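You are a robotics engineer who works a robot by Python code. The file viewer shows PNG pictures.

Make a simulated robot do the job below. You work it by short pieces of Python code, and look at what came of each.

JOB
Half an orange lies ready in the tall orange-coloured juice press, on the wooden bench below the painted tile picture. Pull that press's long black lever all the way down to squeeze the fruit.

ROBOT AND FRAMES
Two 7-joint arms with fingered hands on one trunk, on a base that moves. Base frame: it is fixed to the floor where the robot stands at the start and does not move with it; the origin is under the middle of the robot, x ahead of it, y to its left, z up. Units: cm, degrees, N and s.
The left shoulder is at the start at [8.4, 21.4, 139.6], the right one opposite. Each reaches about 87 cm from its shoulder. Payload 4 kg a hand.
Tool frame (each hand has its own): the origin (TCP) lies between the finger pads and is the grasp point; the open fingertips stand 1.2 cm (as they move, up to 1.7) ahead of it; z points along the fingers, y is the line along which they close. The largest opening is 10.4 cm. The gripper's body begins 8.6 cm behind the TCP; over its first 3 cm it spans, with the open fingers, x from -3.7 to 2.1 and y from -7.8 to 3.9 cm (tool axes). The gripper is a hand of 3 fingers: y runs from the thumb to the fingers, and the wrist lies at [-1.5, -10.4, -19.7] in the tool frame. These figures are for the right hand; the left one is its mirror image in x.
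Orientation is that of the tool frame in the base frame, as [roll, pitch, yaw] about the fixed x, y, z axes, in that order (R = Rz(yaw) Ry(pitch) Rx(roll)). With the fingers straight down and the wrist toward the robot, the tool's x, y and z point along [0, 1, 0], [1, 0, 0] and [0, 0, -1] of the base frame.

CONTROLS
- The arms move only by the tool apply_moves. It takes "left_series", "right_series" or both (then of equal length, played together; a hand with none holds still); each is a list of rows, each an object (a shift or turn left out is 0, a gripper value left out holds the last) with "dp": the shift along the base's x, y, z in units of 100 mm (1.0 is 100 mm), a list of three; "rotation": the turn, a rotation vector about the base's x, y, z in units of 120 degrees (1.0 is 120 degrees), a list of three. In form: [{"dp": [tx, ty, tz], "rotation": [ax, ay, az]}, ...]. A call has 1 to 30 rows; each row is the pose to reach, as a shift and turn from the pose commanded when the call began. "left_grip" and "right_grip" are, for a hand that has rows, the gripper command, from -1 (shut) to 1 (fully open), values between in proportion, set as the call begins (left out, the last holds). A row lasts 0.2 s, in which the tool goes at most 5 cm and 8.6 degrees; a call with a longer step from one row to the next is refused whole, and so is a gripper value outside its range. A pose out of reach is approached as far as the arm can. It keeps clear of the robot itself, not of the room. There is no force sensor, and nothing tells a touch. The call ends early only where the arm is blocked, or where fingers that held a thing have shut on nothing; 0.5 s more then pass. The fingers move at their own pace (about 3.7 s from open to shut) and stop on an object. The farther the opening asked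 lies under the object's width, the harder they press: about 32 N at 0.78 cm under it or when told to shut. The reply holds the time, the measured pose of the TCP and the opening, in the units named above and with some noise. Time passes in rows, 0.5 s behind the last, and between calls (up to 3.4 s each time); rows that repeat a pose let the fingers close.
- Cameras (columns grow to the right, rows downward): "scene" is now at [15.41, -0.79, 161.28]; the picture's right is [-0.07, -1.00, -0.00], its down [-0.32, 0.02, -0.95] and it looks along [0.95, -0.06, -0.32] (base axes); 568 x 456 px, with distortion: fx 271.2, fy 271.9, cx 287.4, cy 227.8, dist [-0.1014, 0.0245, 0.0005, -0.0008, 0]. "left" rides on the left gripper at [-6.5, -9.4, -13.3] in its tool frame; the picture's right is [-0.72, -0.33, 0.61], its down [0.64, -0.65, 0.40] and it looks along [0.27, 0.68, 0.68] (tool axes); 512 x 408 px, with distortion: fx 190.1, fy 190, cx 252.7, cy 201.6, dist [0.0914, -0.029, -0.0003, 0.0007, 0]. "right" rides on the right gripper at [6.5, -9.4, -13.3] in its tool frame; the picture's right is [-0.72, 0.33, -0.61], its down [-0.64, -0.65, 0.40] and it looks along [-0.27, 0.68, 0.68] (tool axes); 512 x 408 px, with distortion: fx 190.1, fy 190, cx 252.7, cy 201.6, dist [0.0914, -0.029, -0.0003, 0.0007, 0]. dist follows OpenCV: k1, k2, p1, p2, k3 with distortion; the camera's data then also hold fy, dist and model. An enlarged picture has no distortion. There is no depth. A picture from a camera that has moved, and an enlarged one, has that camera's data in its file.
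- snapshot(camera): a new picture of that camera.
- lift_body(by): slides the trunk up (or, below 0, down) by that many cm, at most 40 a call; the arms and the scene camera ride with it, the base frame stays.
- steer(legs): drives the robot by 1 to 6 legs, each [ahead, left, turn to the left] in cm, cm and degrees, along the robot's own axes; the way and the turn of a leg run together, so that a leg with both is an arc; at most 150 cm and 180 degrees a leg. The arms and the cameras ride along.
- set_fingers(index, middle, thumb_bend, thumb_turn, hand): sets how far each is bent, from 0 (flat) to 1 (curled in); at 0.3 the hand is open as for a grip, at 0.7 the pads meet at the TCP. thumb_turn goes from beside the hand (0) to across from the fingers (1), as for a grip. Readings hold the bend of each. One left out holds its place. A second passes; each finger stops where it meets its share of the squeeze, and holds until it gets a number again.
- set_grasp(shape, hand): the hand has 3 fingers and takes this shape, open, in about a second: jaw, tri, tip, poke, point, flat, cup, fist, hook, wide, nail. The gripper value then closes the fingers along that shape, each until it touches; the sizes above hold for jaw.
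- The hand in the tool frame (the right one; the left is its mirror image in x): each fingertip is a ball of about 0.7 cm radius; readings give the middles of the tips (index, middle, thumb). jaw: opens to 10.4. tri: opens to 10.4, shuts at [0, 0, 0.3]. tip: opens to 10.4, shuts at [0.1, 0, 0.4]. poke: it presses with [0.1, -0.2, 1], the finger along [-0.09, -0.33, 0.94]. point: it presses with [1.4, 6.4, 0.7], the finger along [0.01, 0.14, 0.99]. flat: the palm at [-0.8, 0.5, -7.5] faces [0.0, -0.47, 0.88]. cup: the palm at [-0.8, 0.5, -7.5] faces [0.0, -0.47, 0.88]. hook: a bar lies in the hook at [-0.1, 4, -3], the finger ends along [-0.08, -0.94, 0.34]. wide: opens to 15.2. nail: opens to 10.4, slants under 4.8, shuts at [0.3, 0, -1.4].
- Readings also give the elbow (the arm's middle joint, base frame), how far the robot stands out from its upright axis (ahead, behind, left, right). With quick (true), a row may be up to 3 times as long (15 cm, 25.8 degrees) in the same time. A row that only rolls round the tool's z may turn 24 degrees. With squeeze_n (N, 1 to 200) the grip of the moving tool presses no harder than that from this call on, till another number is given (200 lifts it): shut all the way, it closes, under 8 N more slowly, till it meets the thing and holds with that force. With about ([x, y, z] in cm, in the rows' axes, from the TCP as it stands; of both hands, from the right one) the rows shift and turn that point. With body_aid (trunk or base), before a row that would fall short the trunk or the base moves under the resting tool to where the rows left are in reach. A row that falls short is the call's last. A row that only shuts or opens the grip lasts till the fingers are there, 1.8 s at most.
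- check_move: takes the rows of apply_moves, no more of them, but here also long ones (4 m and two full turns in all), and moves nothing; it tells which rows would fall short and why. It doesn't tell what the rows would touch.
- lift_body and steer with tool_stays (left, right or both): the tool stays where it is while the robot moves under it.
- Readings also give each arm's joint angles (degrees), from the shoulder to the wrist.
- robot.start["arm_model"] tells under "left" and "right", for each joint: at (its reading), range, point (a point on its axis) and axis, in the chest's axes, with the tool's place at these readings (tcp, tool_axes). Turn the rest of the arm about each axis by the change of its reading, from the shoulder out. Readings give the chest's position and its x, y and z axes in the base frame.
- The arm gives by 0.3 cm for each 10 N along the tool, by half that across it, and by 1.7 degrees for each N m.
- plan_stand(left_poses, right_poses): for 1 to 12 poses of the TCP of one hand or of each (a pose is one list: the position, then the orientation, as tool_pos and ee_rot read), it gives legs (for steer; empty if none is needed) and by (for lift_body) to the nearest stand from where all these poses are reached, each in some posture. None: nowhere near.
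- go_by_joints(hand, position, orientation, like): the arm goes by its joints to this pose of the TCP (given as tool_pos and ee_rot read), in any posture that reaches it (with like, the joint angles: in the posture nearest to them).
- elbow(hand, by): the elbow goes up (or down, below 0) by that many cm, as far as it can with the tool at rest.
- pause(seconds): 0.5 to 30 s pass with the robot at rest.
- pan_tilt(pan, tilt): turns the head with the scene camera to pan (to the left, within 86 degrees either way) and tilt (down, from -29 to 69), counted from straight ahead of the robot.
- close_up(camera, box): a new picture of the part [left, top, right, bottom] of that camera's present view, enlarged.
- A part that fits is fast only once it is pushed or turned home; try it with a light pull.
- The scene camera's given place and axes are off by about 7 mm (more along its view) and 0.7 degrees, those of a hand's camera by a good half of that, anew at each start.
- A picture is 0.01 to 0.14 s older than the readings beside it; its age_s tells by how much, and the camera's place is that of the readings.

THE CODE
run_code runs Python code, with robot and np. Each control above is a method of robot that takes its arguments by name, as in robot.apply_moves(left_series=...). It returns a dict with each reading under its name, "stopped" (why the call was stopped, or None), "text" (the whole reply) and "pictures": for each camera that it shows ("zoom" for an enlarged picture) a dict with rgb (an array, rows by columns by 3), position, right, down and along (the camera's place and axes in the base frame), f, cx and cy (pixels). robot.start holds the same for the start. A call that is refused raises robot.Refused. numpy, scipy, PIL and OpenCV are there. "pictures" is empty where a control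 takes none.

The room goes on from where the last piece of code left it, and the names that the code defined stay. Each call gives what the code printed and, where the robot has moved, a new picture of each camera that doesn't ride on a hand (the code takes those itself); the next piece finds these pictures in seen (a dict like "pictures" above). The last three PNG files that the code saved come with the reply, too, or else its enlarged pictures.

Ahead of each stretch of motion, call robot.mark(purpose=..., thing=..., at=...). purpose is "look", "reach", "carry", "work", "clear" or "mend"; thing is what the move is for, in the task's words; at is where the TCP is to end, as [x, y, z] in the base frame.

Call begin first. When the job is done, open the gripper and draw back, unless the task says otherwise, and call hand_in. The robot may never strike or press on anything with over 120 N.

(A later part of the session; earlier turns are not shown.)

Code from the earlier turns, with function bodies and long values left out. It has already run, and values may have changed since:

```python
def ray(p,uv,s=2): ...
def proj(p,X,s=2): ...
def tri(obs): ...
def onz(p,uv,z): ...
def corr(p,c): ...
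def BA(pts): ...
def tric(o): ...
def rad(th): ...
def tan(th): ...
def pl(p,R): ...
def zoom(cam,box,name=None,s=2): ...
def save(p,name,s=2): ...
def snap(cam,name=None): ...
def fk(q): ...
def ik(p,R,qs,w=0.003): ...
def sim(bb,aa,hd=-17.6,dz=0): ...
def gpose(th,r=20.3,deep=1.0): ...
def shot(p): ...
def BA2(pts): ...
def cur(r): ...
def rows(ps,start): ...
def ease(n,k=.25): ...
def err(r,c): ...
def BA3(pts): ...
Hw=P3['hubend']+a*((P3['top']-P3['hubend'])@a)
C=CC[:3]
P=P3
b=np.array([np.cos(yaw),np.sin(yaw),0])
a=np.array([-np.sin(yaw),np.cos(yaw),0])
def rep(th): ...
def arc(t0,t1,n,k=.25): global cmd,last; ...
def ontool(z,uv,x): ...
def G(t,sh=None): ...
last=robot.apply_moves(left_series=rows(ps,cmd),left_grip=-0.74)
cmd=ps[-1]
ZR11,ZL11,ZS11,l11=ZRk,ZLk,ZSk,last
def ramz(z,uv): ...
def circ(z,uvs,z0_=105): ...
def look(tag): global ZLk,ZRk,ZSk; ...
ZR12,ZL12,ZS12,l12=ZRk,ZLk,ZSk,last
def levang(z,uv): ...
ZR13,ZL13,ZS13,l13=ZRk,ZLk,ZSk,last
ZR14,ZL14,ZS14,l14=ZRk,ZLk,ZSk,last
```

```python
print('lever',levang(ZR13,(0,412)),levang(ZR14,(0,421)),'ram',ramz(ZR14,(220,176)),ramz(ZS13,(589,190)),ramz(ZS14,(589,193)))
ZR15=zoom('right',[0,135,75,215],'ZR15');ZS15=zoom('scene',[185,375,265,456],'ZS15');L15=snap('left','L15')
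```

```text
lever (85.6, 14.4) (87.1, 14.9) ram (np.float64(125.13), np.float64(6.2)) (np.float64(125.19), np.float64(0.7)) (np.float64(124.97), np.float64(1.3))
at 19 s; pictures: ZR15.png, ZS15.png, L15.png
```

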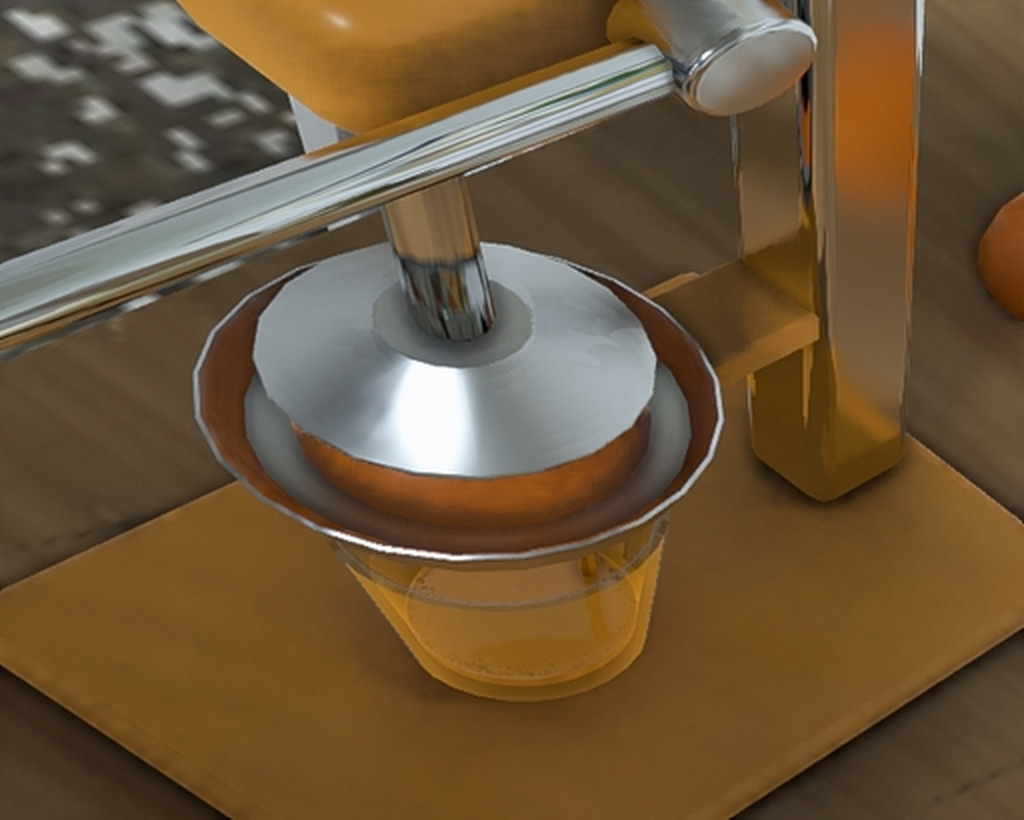

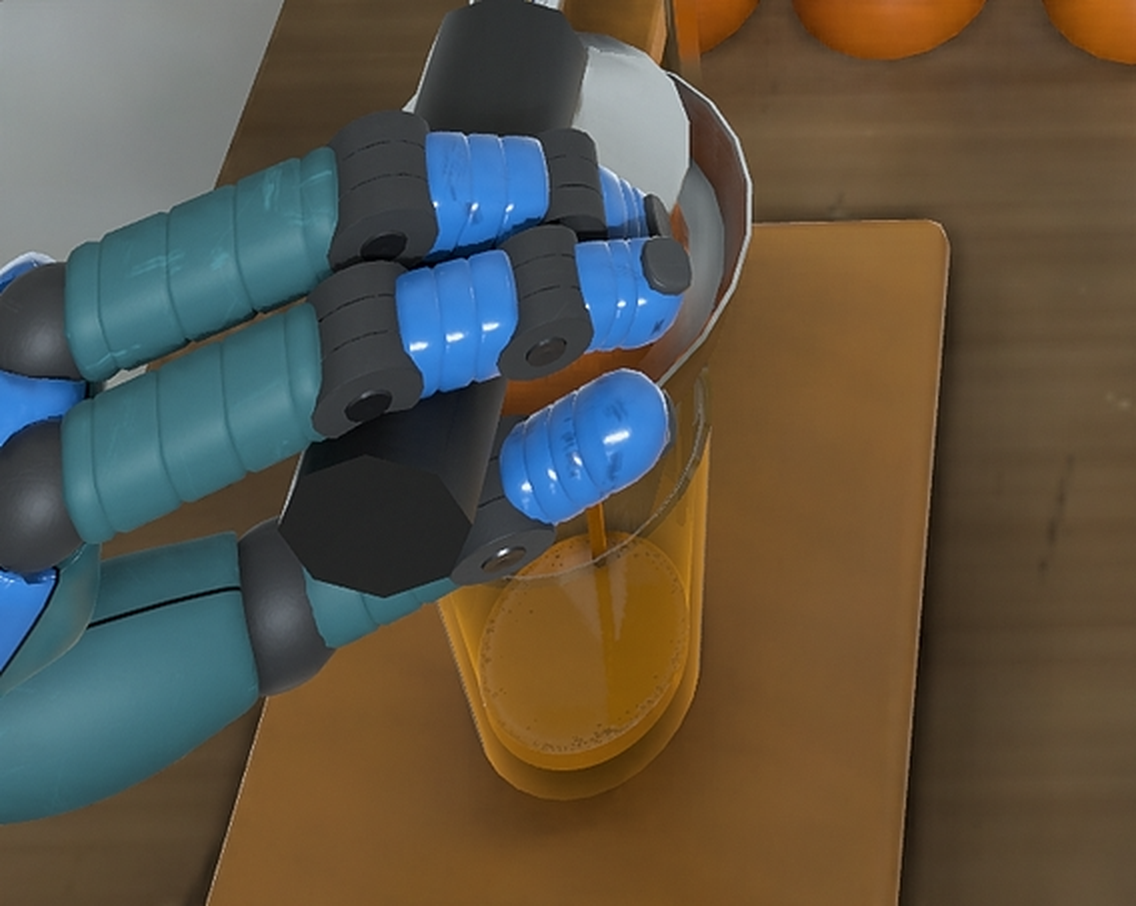

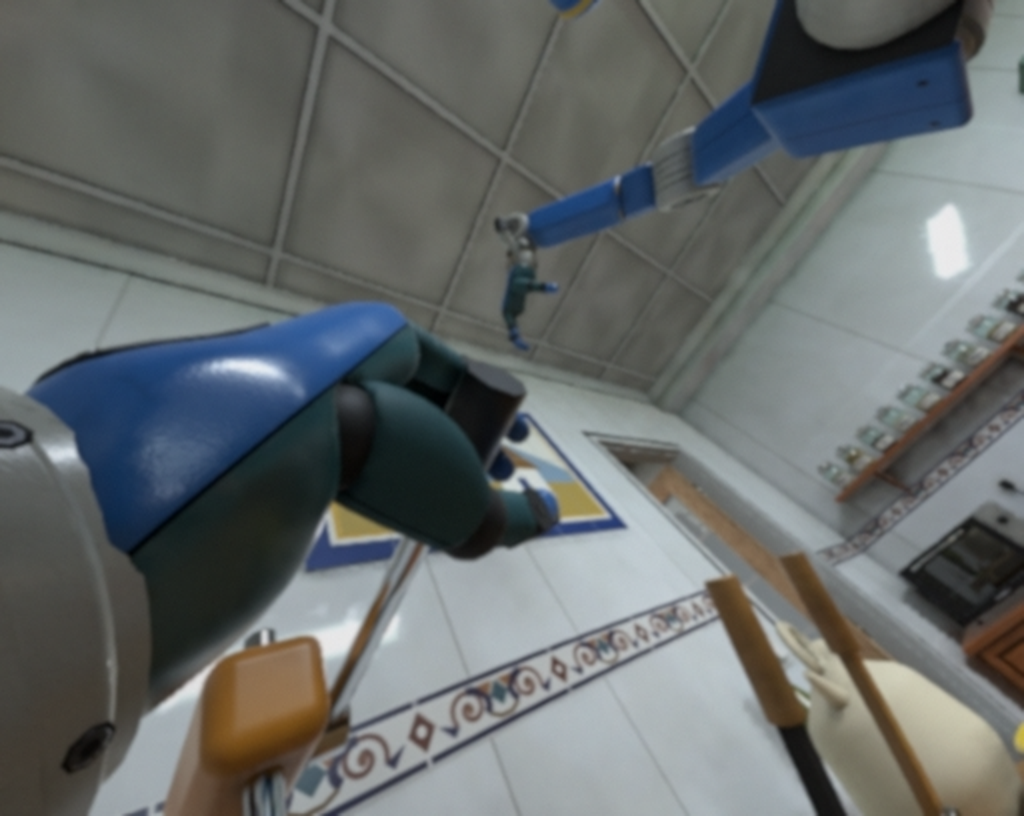

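```python
ps=[G(99+(88-99)*s) for s in ease(6,.3)]
robot.mark(purpose='clear',thing="the juice press's long black lever",at=[float(v) for v in ps[-1][0]])
last=robot.apply_moves(left_series=rows(ps,cmd),left_grip=0.1);cmd=ps[-1];rep(88)
look('16');ZR16,ZL16,ZS16,l16=ZRk,ZLk,ZSk,last
```

```text
th 88 t 21.4 stopped None open 5.63 tips [[-0.67, 3.4, 0.38], [1.08, 3.59, 0.23], [0.06, -3.7, 0.19]] bend [0.48, 0.48, 0.49, 1.0]
 err rad/tan/a [-0.02 -0.11 -0.19] rot [-0.3   0.02  0.14] q [0.9, 15.7, -1.7, 110.1, 132.3, -60.7, -83.3] elbow [32.55, 31.2, 105.67]
{'hubend': [434.6, 287.1], 'baseFL': [2.2, 578.4], 'baseFR': [281.3, 763.6], 'baseBR': [608.5, 553.4], 'or2': [697.6, 456.9], 'or3': [786.7, 534.7]}
{'hubend': [721.3, 203.4], 'baseFL': [448.5, 997.0], 'baseFR': [795.5, 986.7], 'baseBR': [831.4, 564.4], 'or2': [806.6, 433.9], 'or3': [927.7, 436.7]}
chest [14.58, 3.81, 136.0] [0.0015, -0.0008, 1.0]
at 21 s; pictures: scene, ZR16.png, ZL16.png, ZS16.png
```

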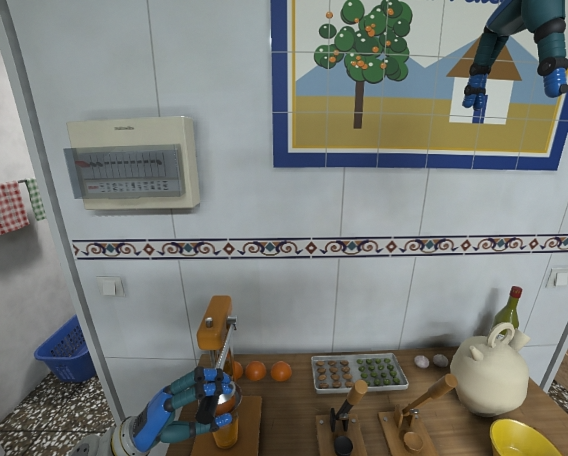

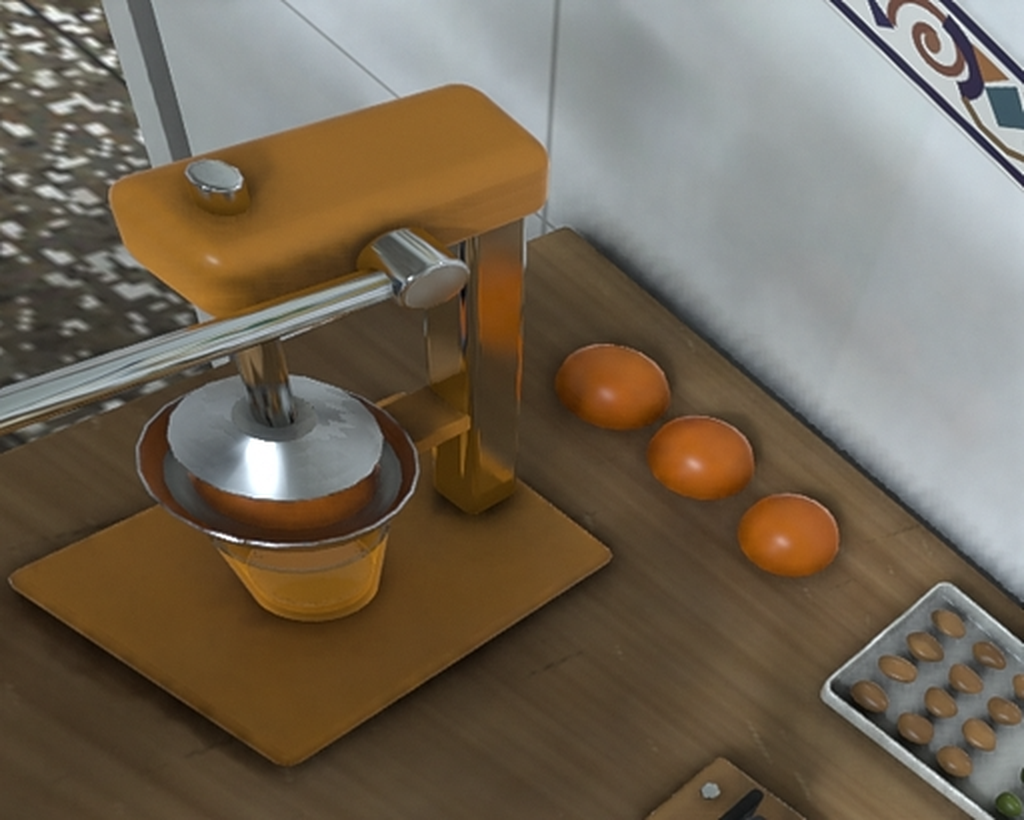

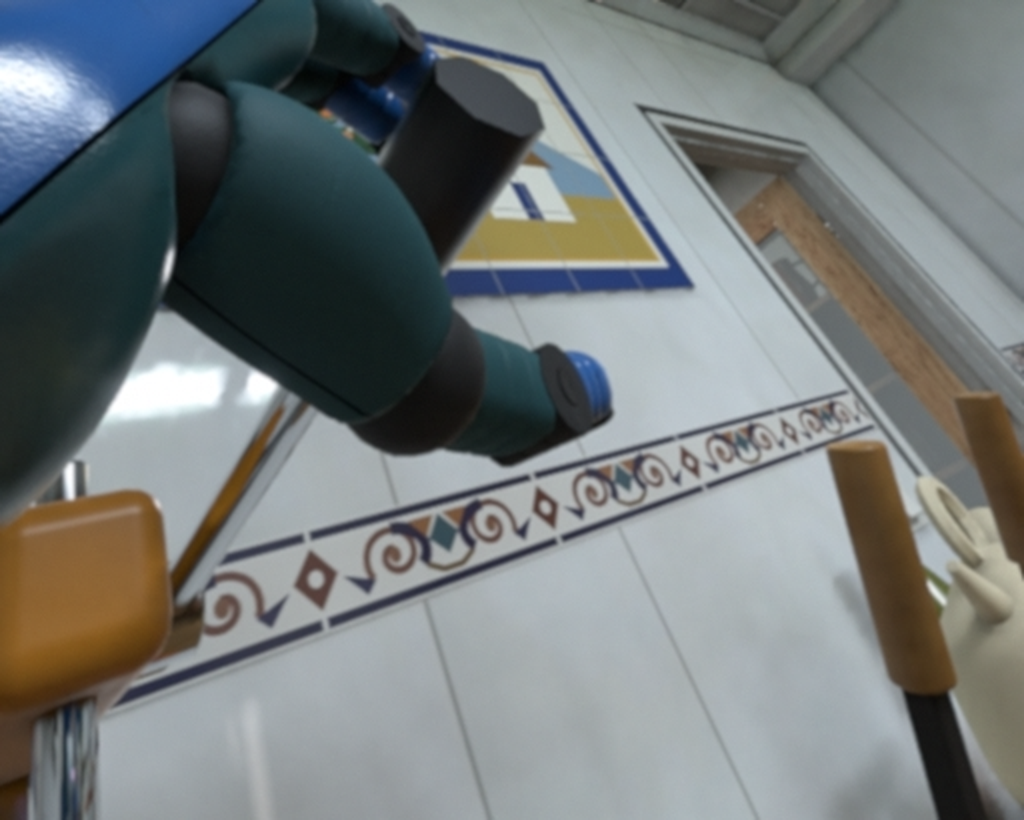

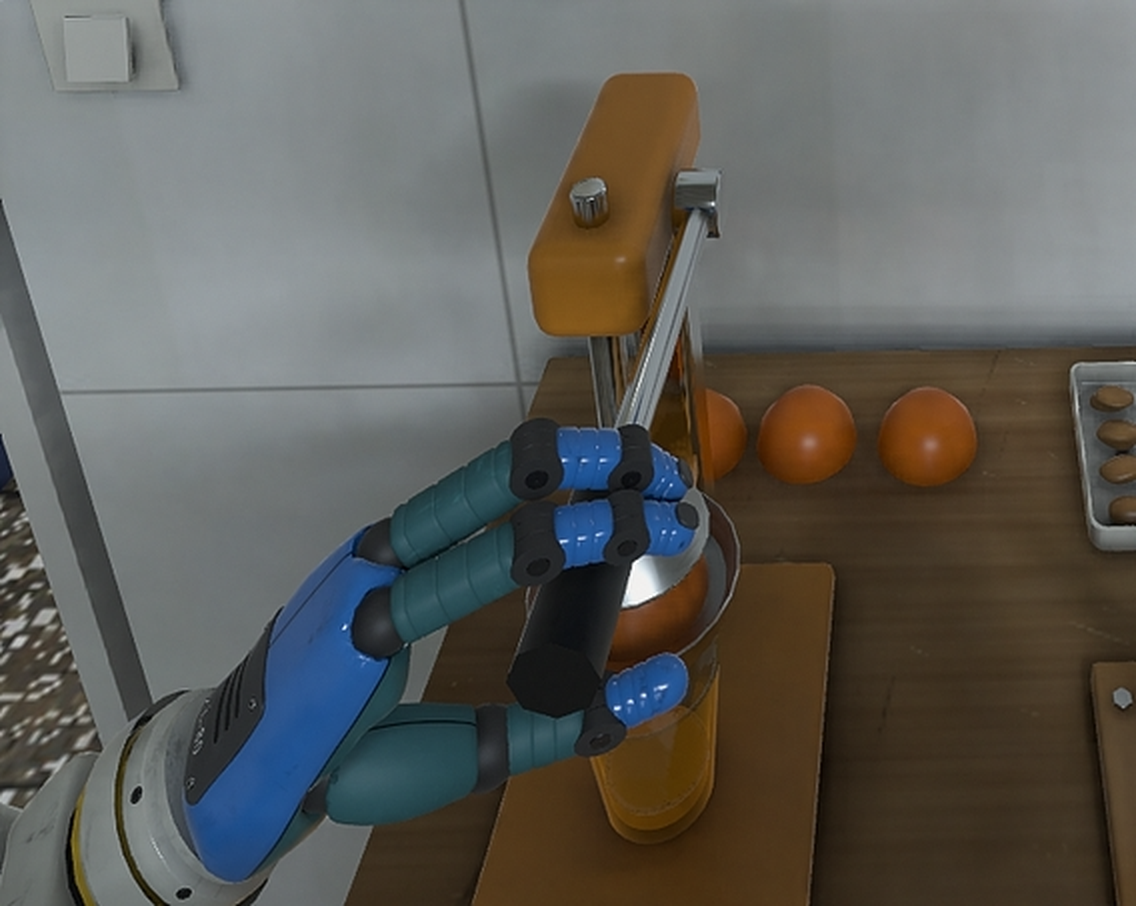

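```python
print('lever',levang(ZR16,(0,409)))
pc,Rc=cmd
ps=[(pc-14*s*Rc[:,2]+min(1,s/.12)*0.9*Rc[:,1],Rc) for s in ease(9,.35)]
robot.mark(purpose='clear',thing="the juice press's long black lever",at=[float(v) for v in ps[-1][0]])
last=robot.apply_moves(left_series=rows(ps,cmd),left_grip=1);cmd=ps[-1];rep(88)
look('17');ZR17,ZL17,ZS17=ZRk,ZLk,ZSk
```

```text
lever (84.0, 14.4)
th 88 t 24.2 stopped None open 10.35 tips [[-0.61, 5.93, 0.29], [1.09, 5.96, 0.47], [0.01, -6.03, 0.16]] bend [0.3, 0.3, 0.3, 0.97]
 err rad/tan/a [ 0.16  0.11 -0.18] rot [-0.3   0.02  0.14] q [-5.1, 25.1, 14.3, 110.1, 144.9, -71.7, -77.7] elbow [30.58, 37.59, 107.27]
{'hubend': [434.9, 284.5], 'baseFL': [2.0, 576.0], 'baseFR': [281.5, 761.3], 'baseBR': [608.5, 551.2], 'or2': [697.5, 454.8], 'or3': [786.7, 532.7]}
{'hubend': [722.8, 203.1], 'baseFL': [449.6, 996.4], 'baseFR': [796.6, 986.3], 'baseBR': [832.2, 564.2], 'or2': [807.4, 433.8], 'or3': [928.4, 436.5]}
chest [14.67, 4.01, 136.03] [0.0015, -0.0003, 1.0]
at 24 s; pictures: scene, ZR17.png, ZL17.png, ZS17.png
```

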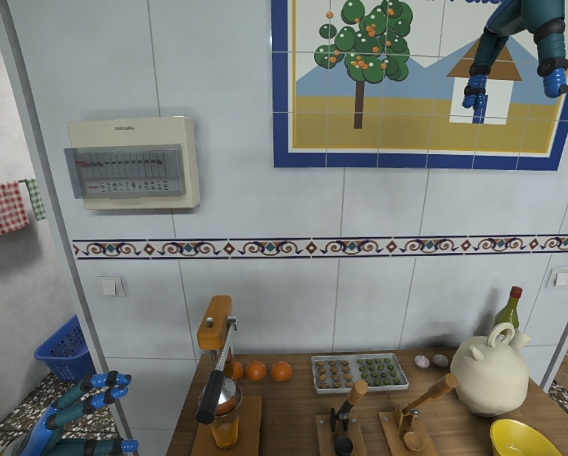

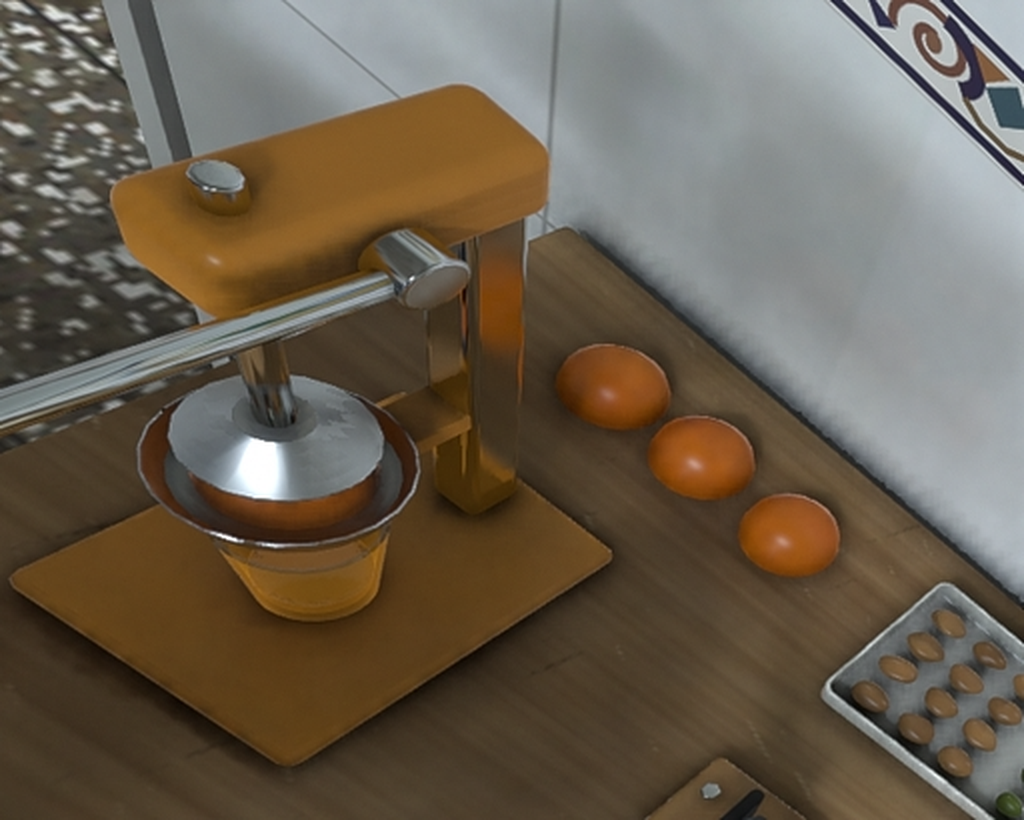

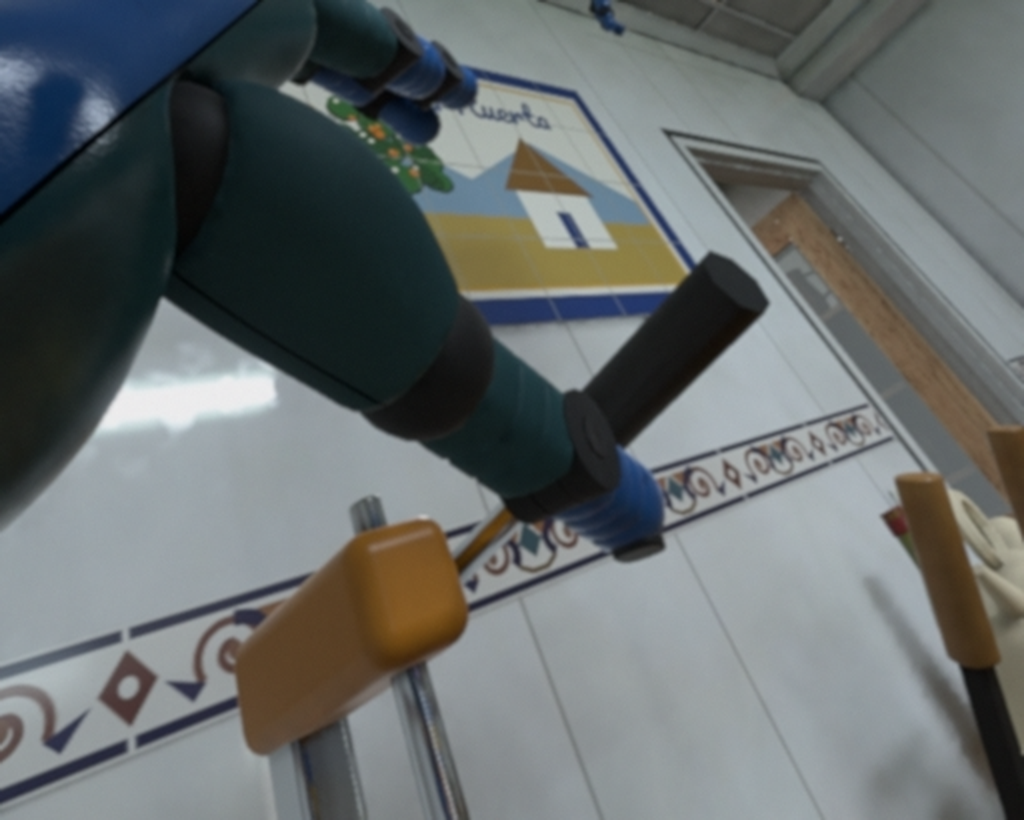

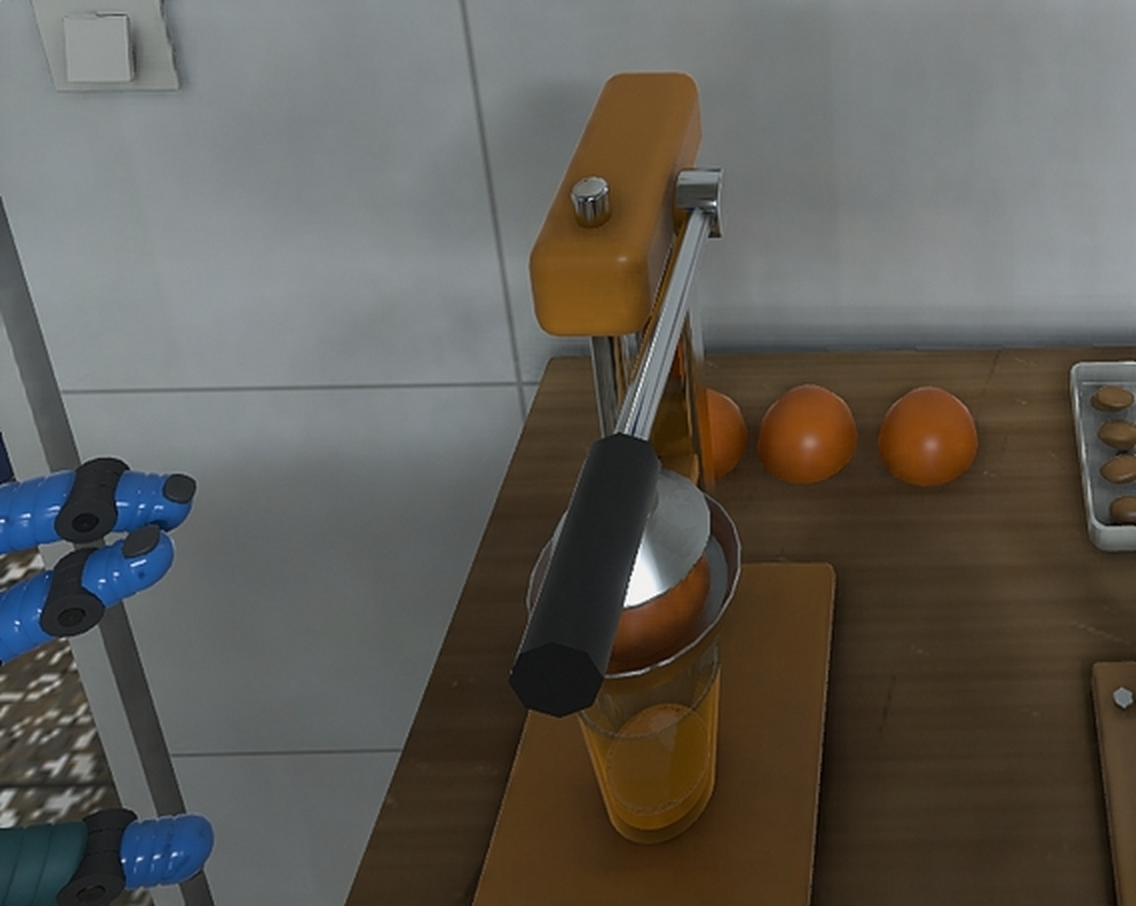

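```python
L18=snap('left');print(proj(corr(L18,C),np.r_[P['ramtop'][:2],104])/2)
ZL18=zoom('left',[190,320,310,408],'ZL18')
ZS18=zoom('scene',[185,375,265,456],'ZS18')
R18=snap('right','R18')
print('lever',levang(ZR17,(0,409)),'cone',circ(ZR17,[(168,432),(384,442),(285,500),(215,483),(350,485)]))
print('juice',circ(ZS17,[(606,770),(706,745),(650,815),(672,703)],92))
```

```text
[280.86 530.25]
lever (84.6, 14.4) cone (array([104.77,   3.81]), array([-0.06,  0.12,  0.04, -0.14,  0.04]))
juice (array([88.86,  2.69]), array([ 0.04, -0.2 ,  0.1 ,  0.07]))
at 24 s; pictures: ZL18.png, ZS18.png, R18.png
```

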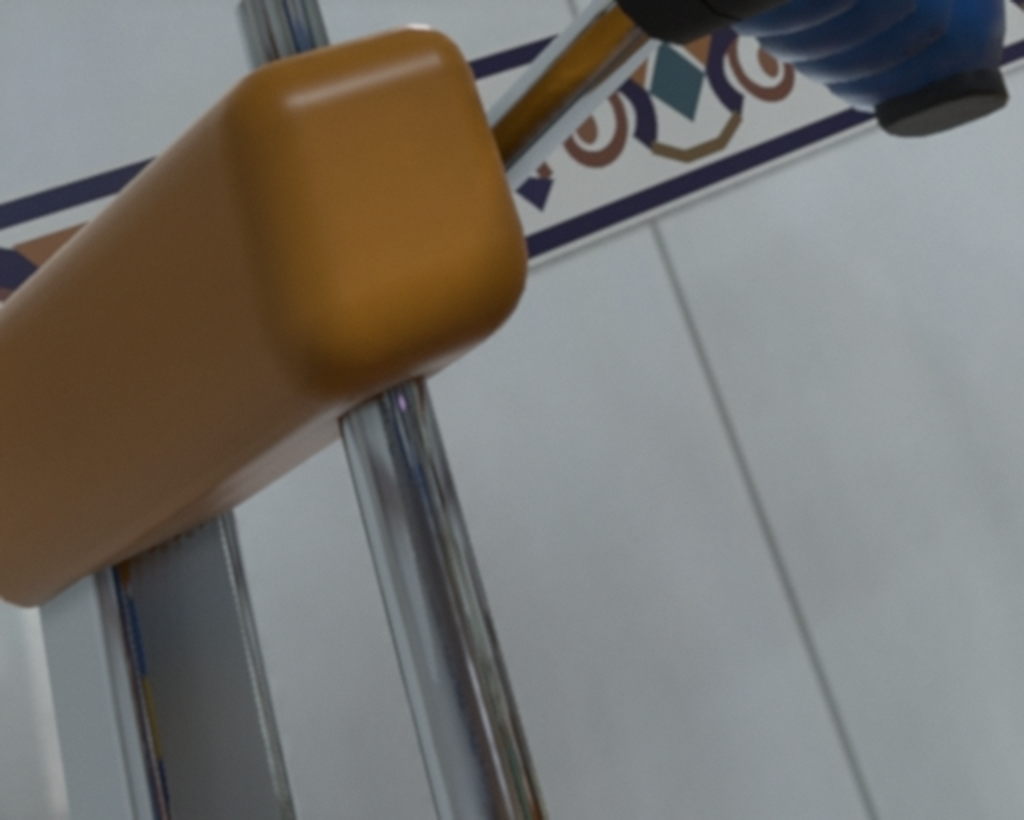

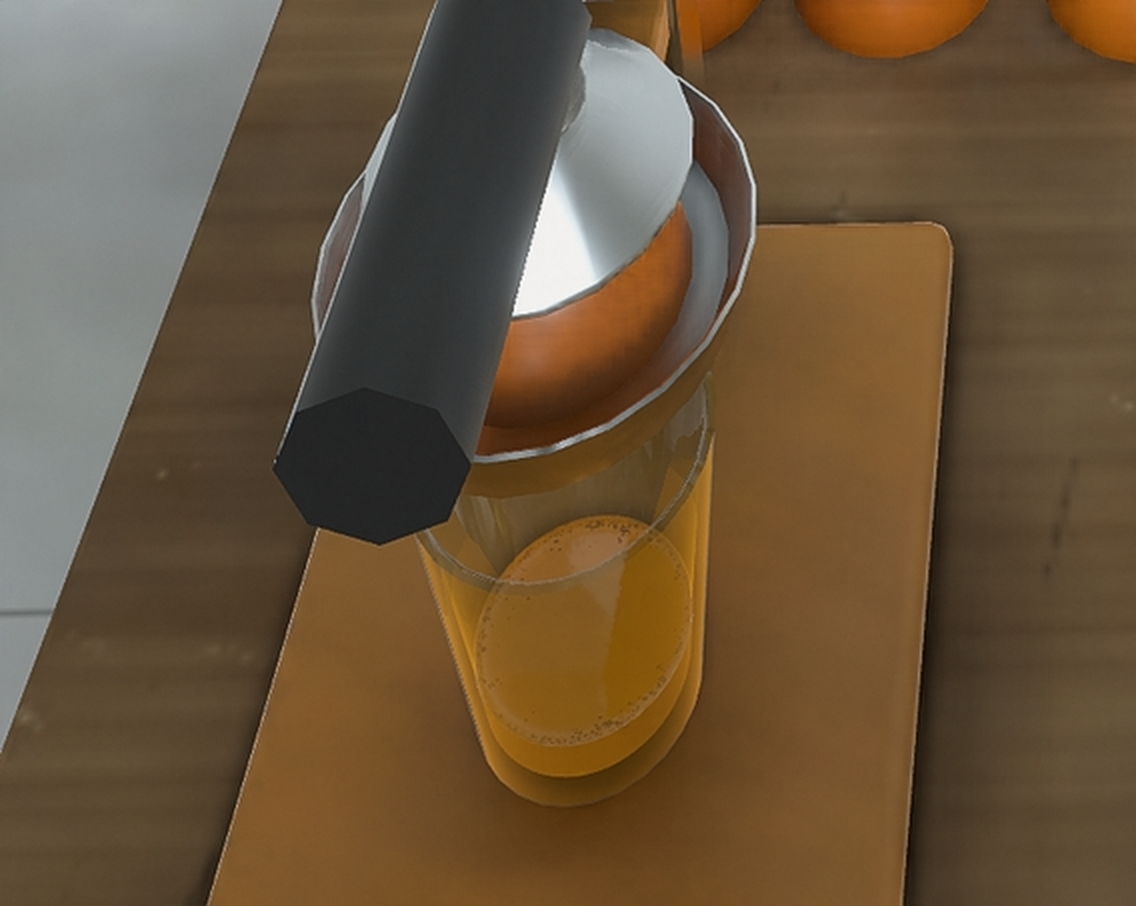

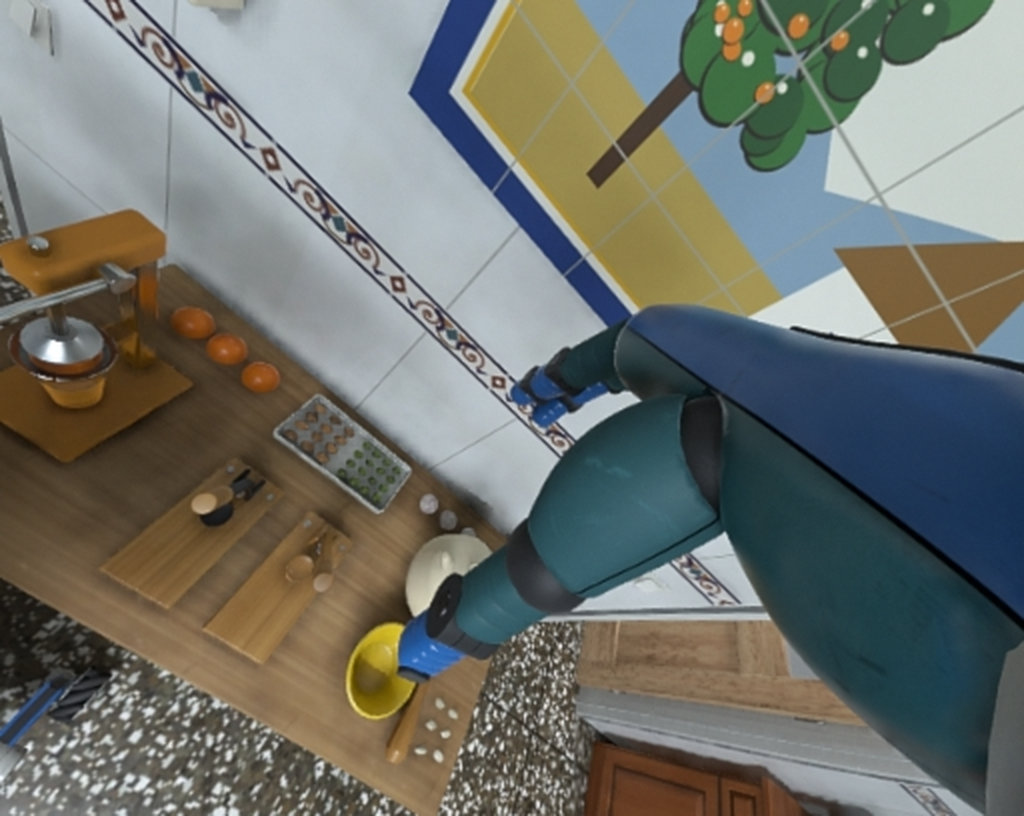

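Request:
hand_in()

```text
Handed in.
```

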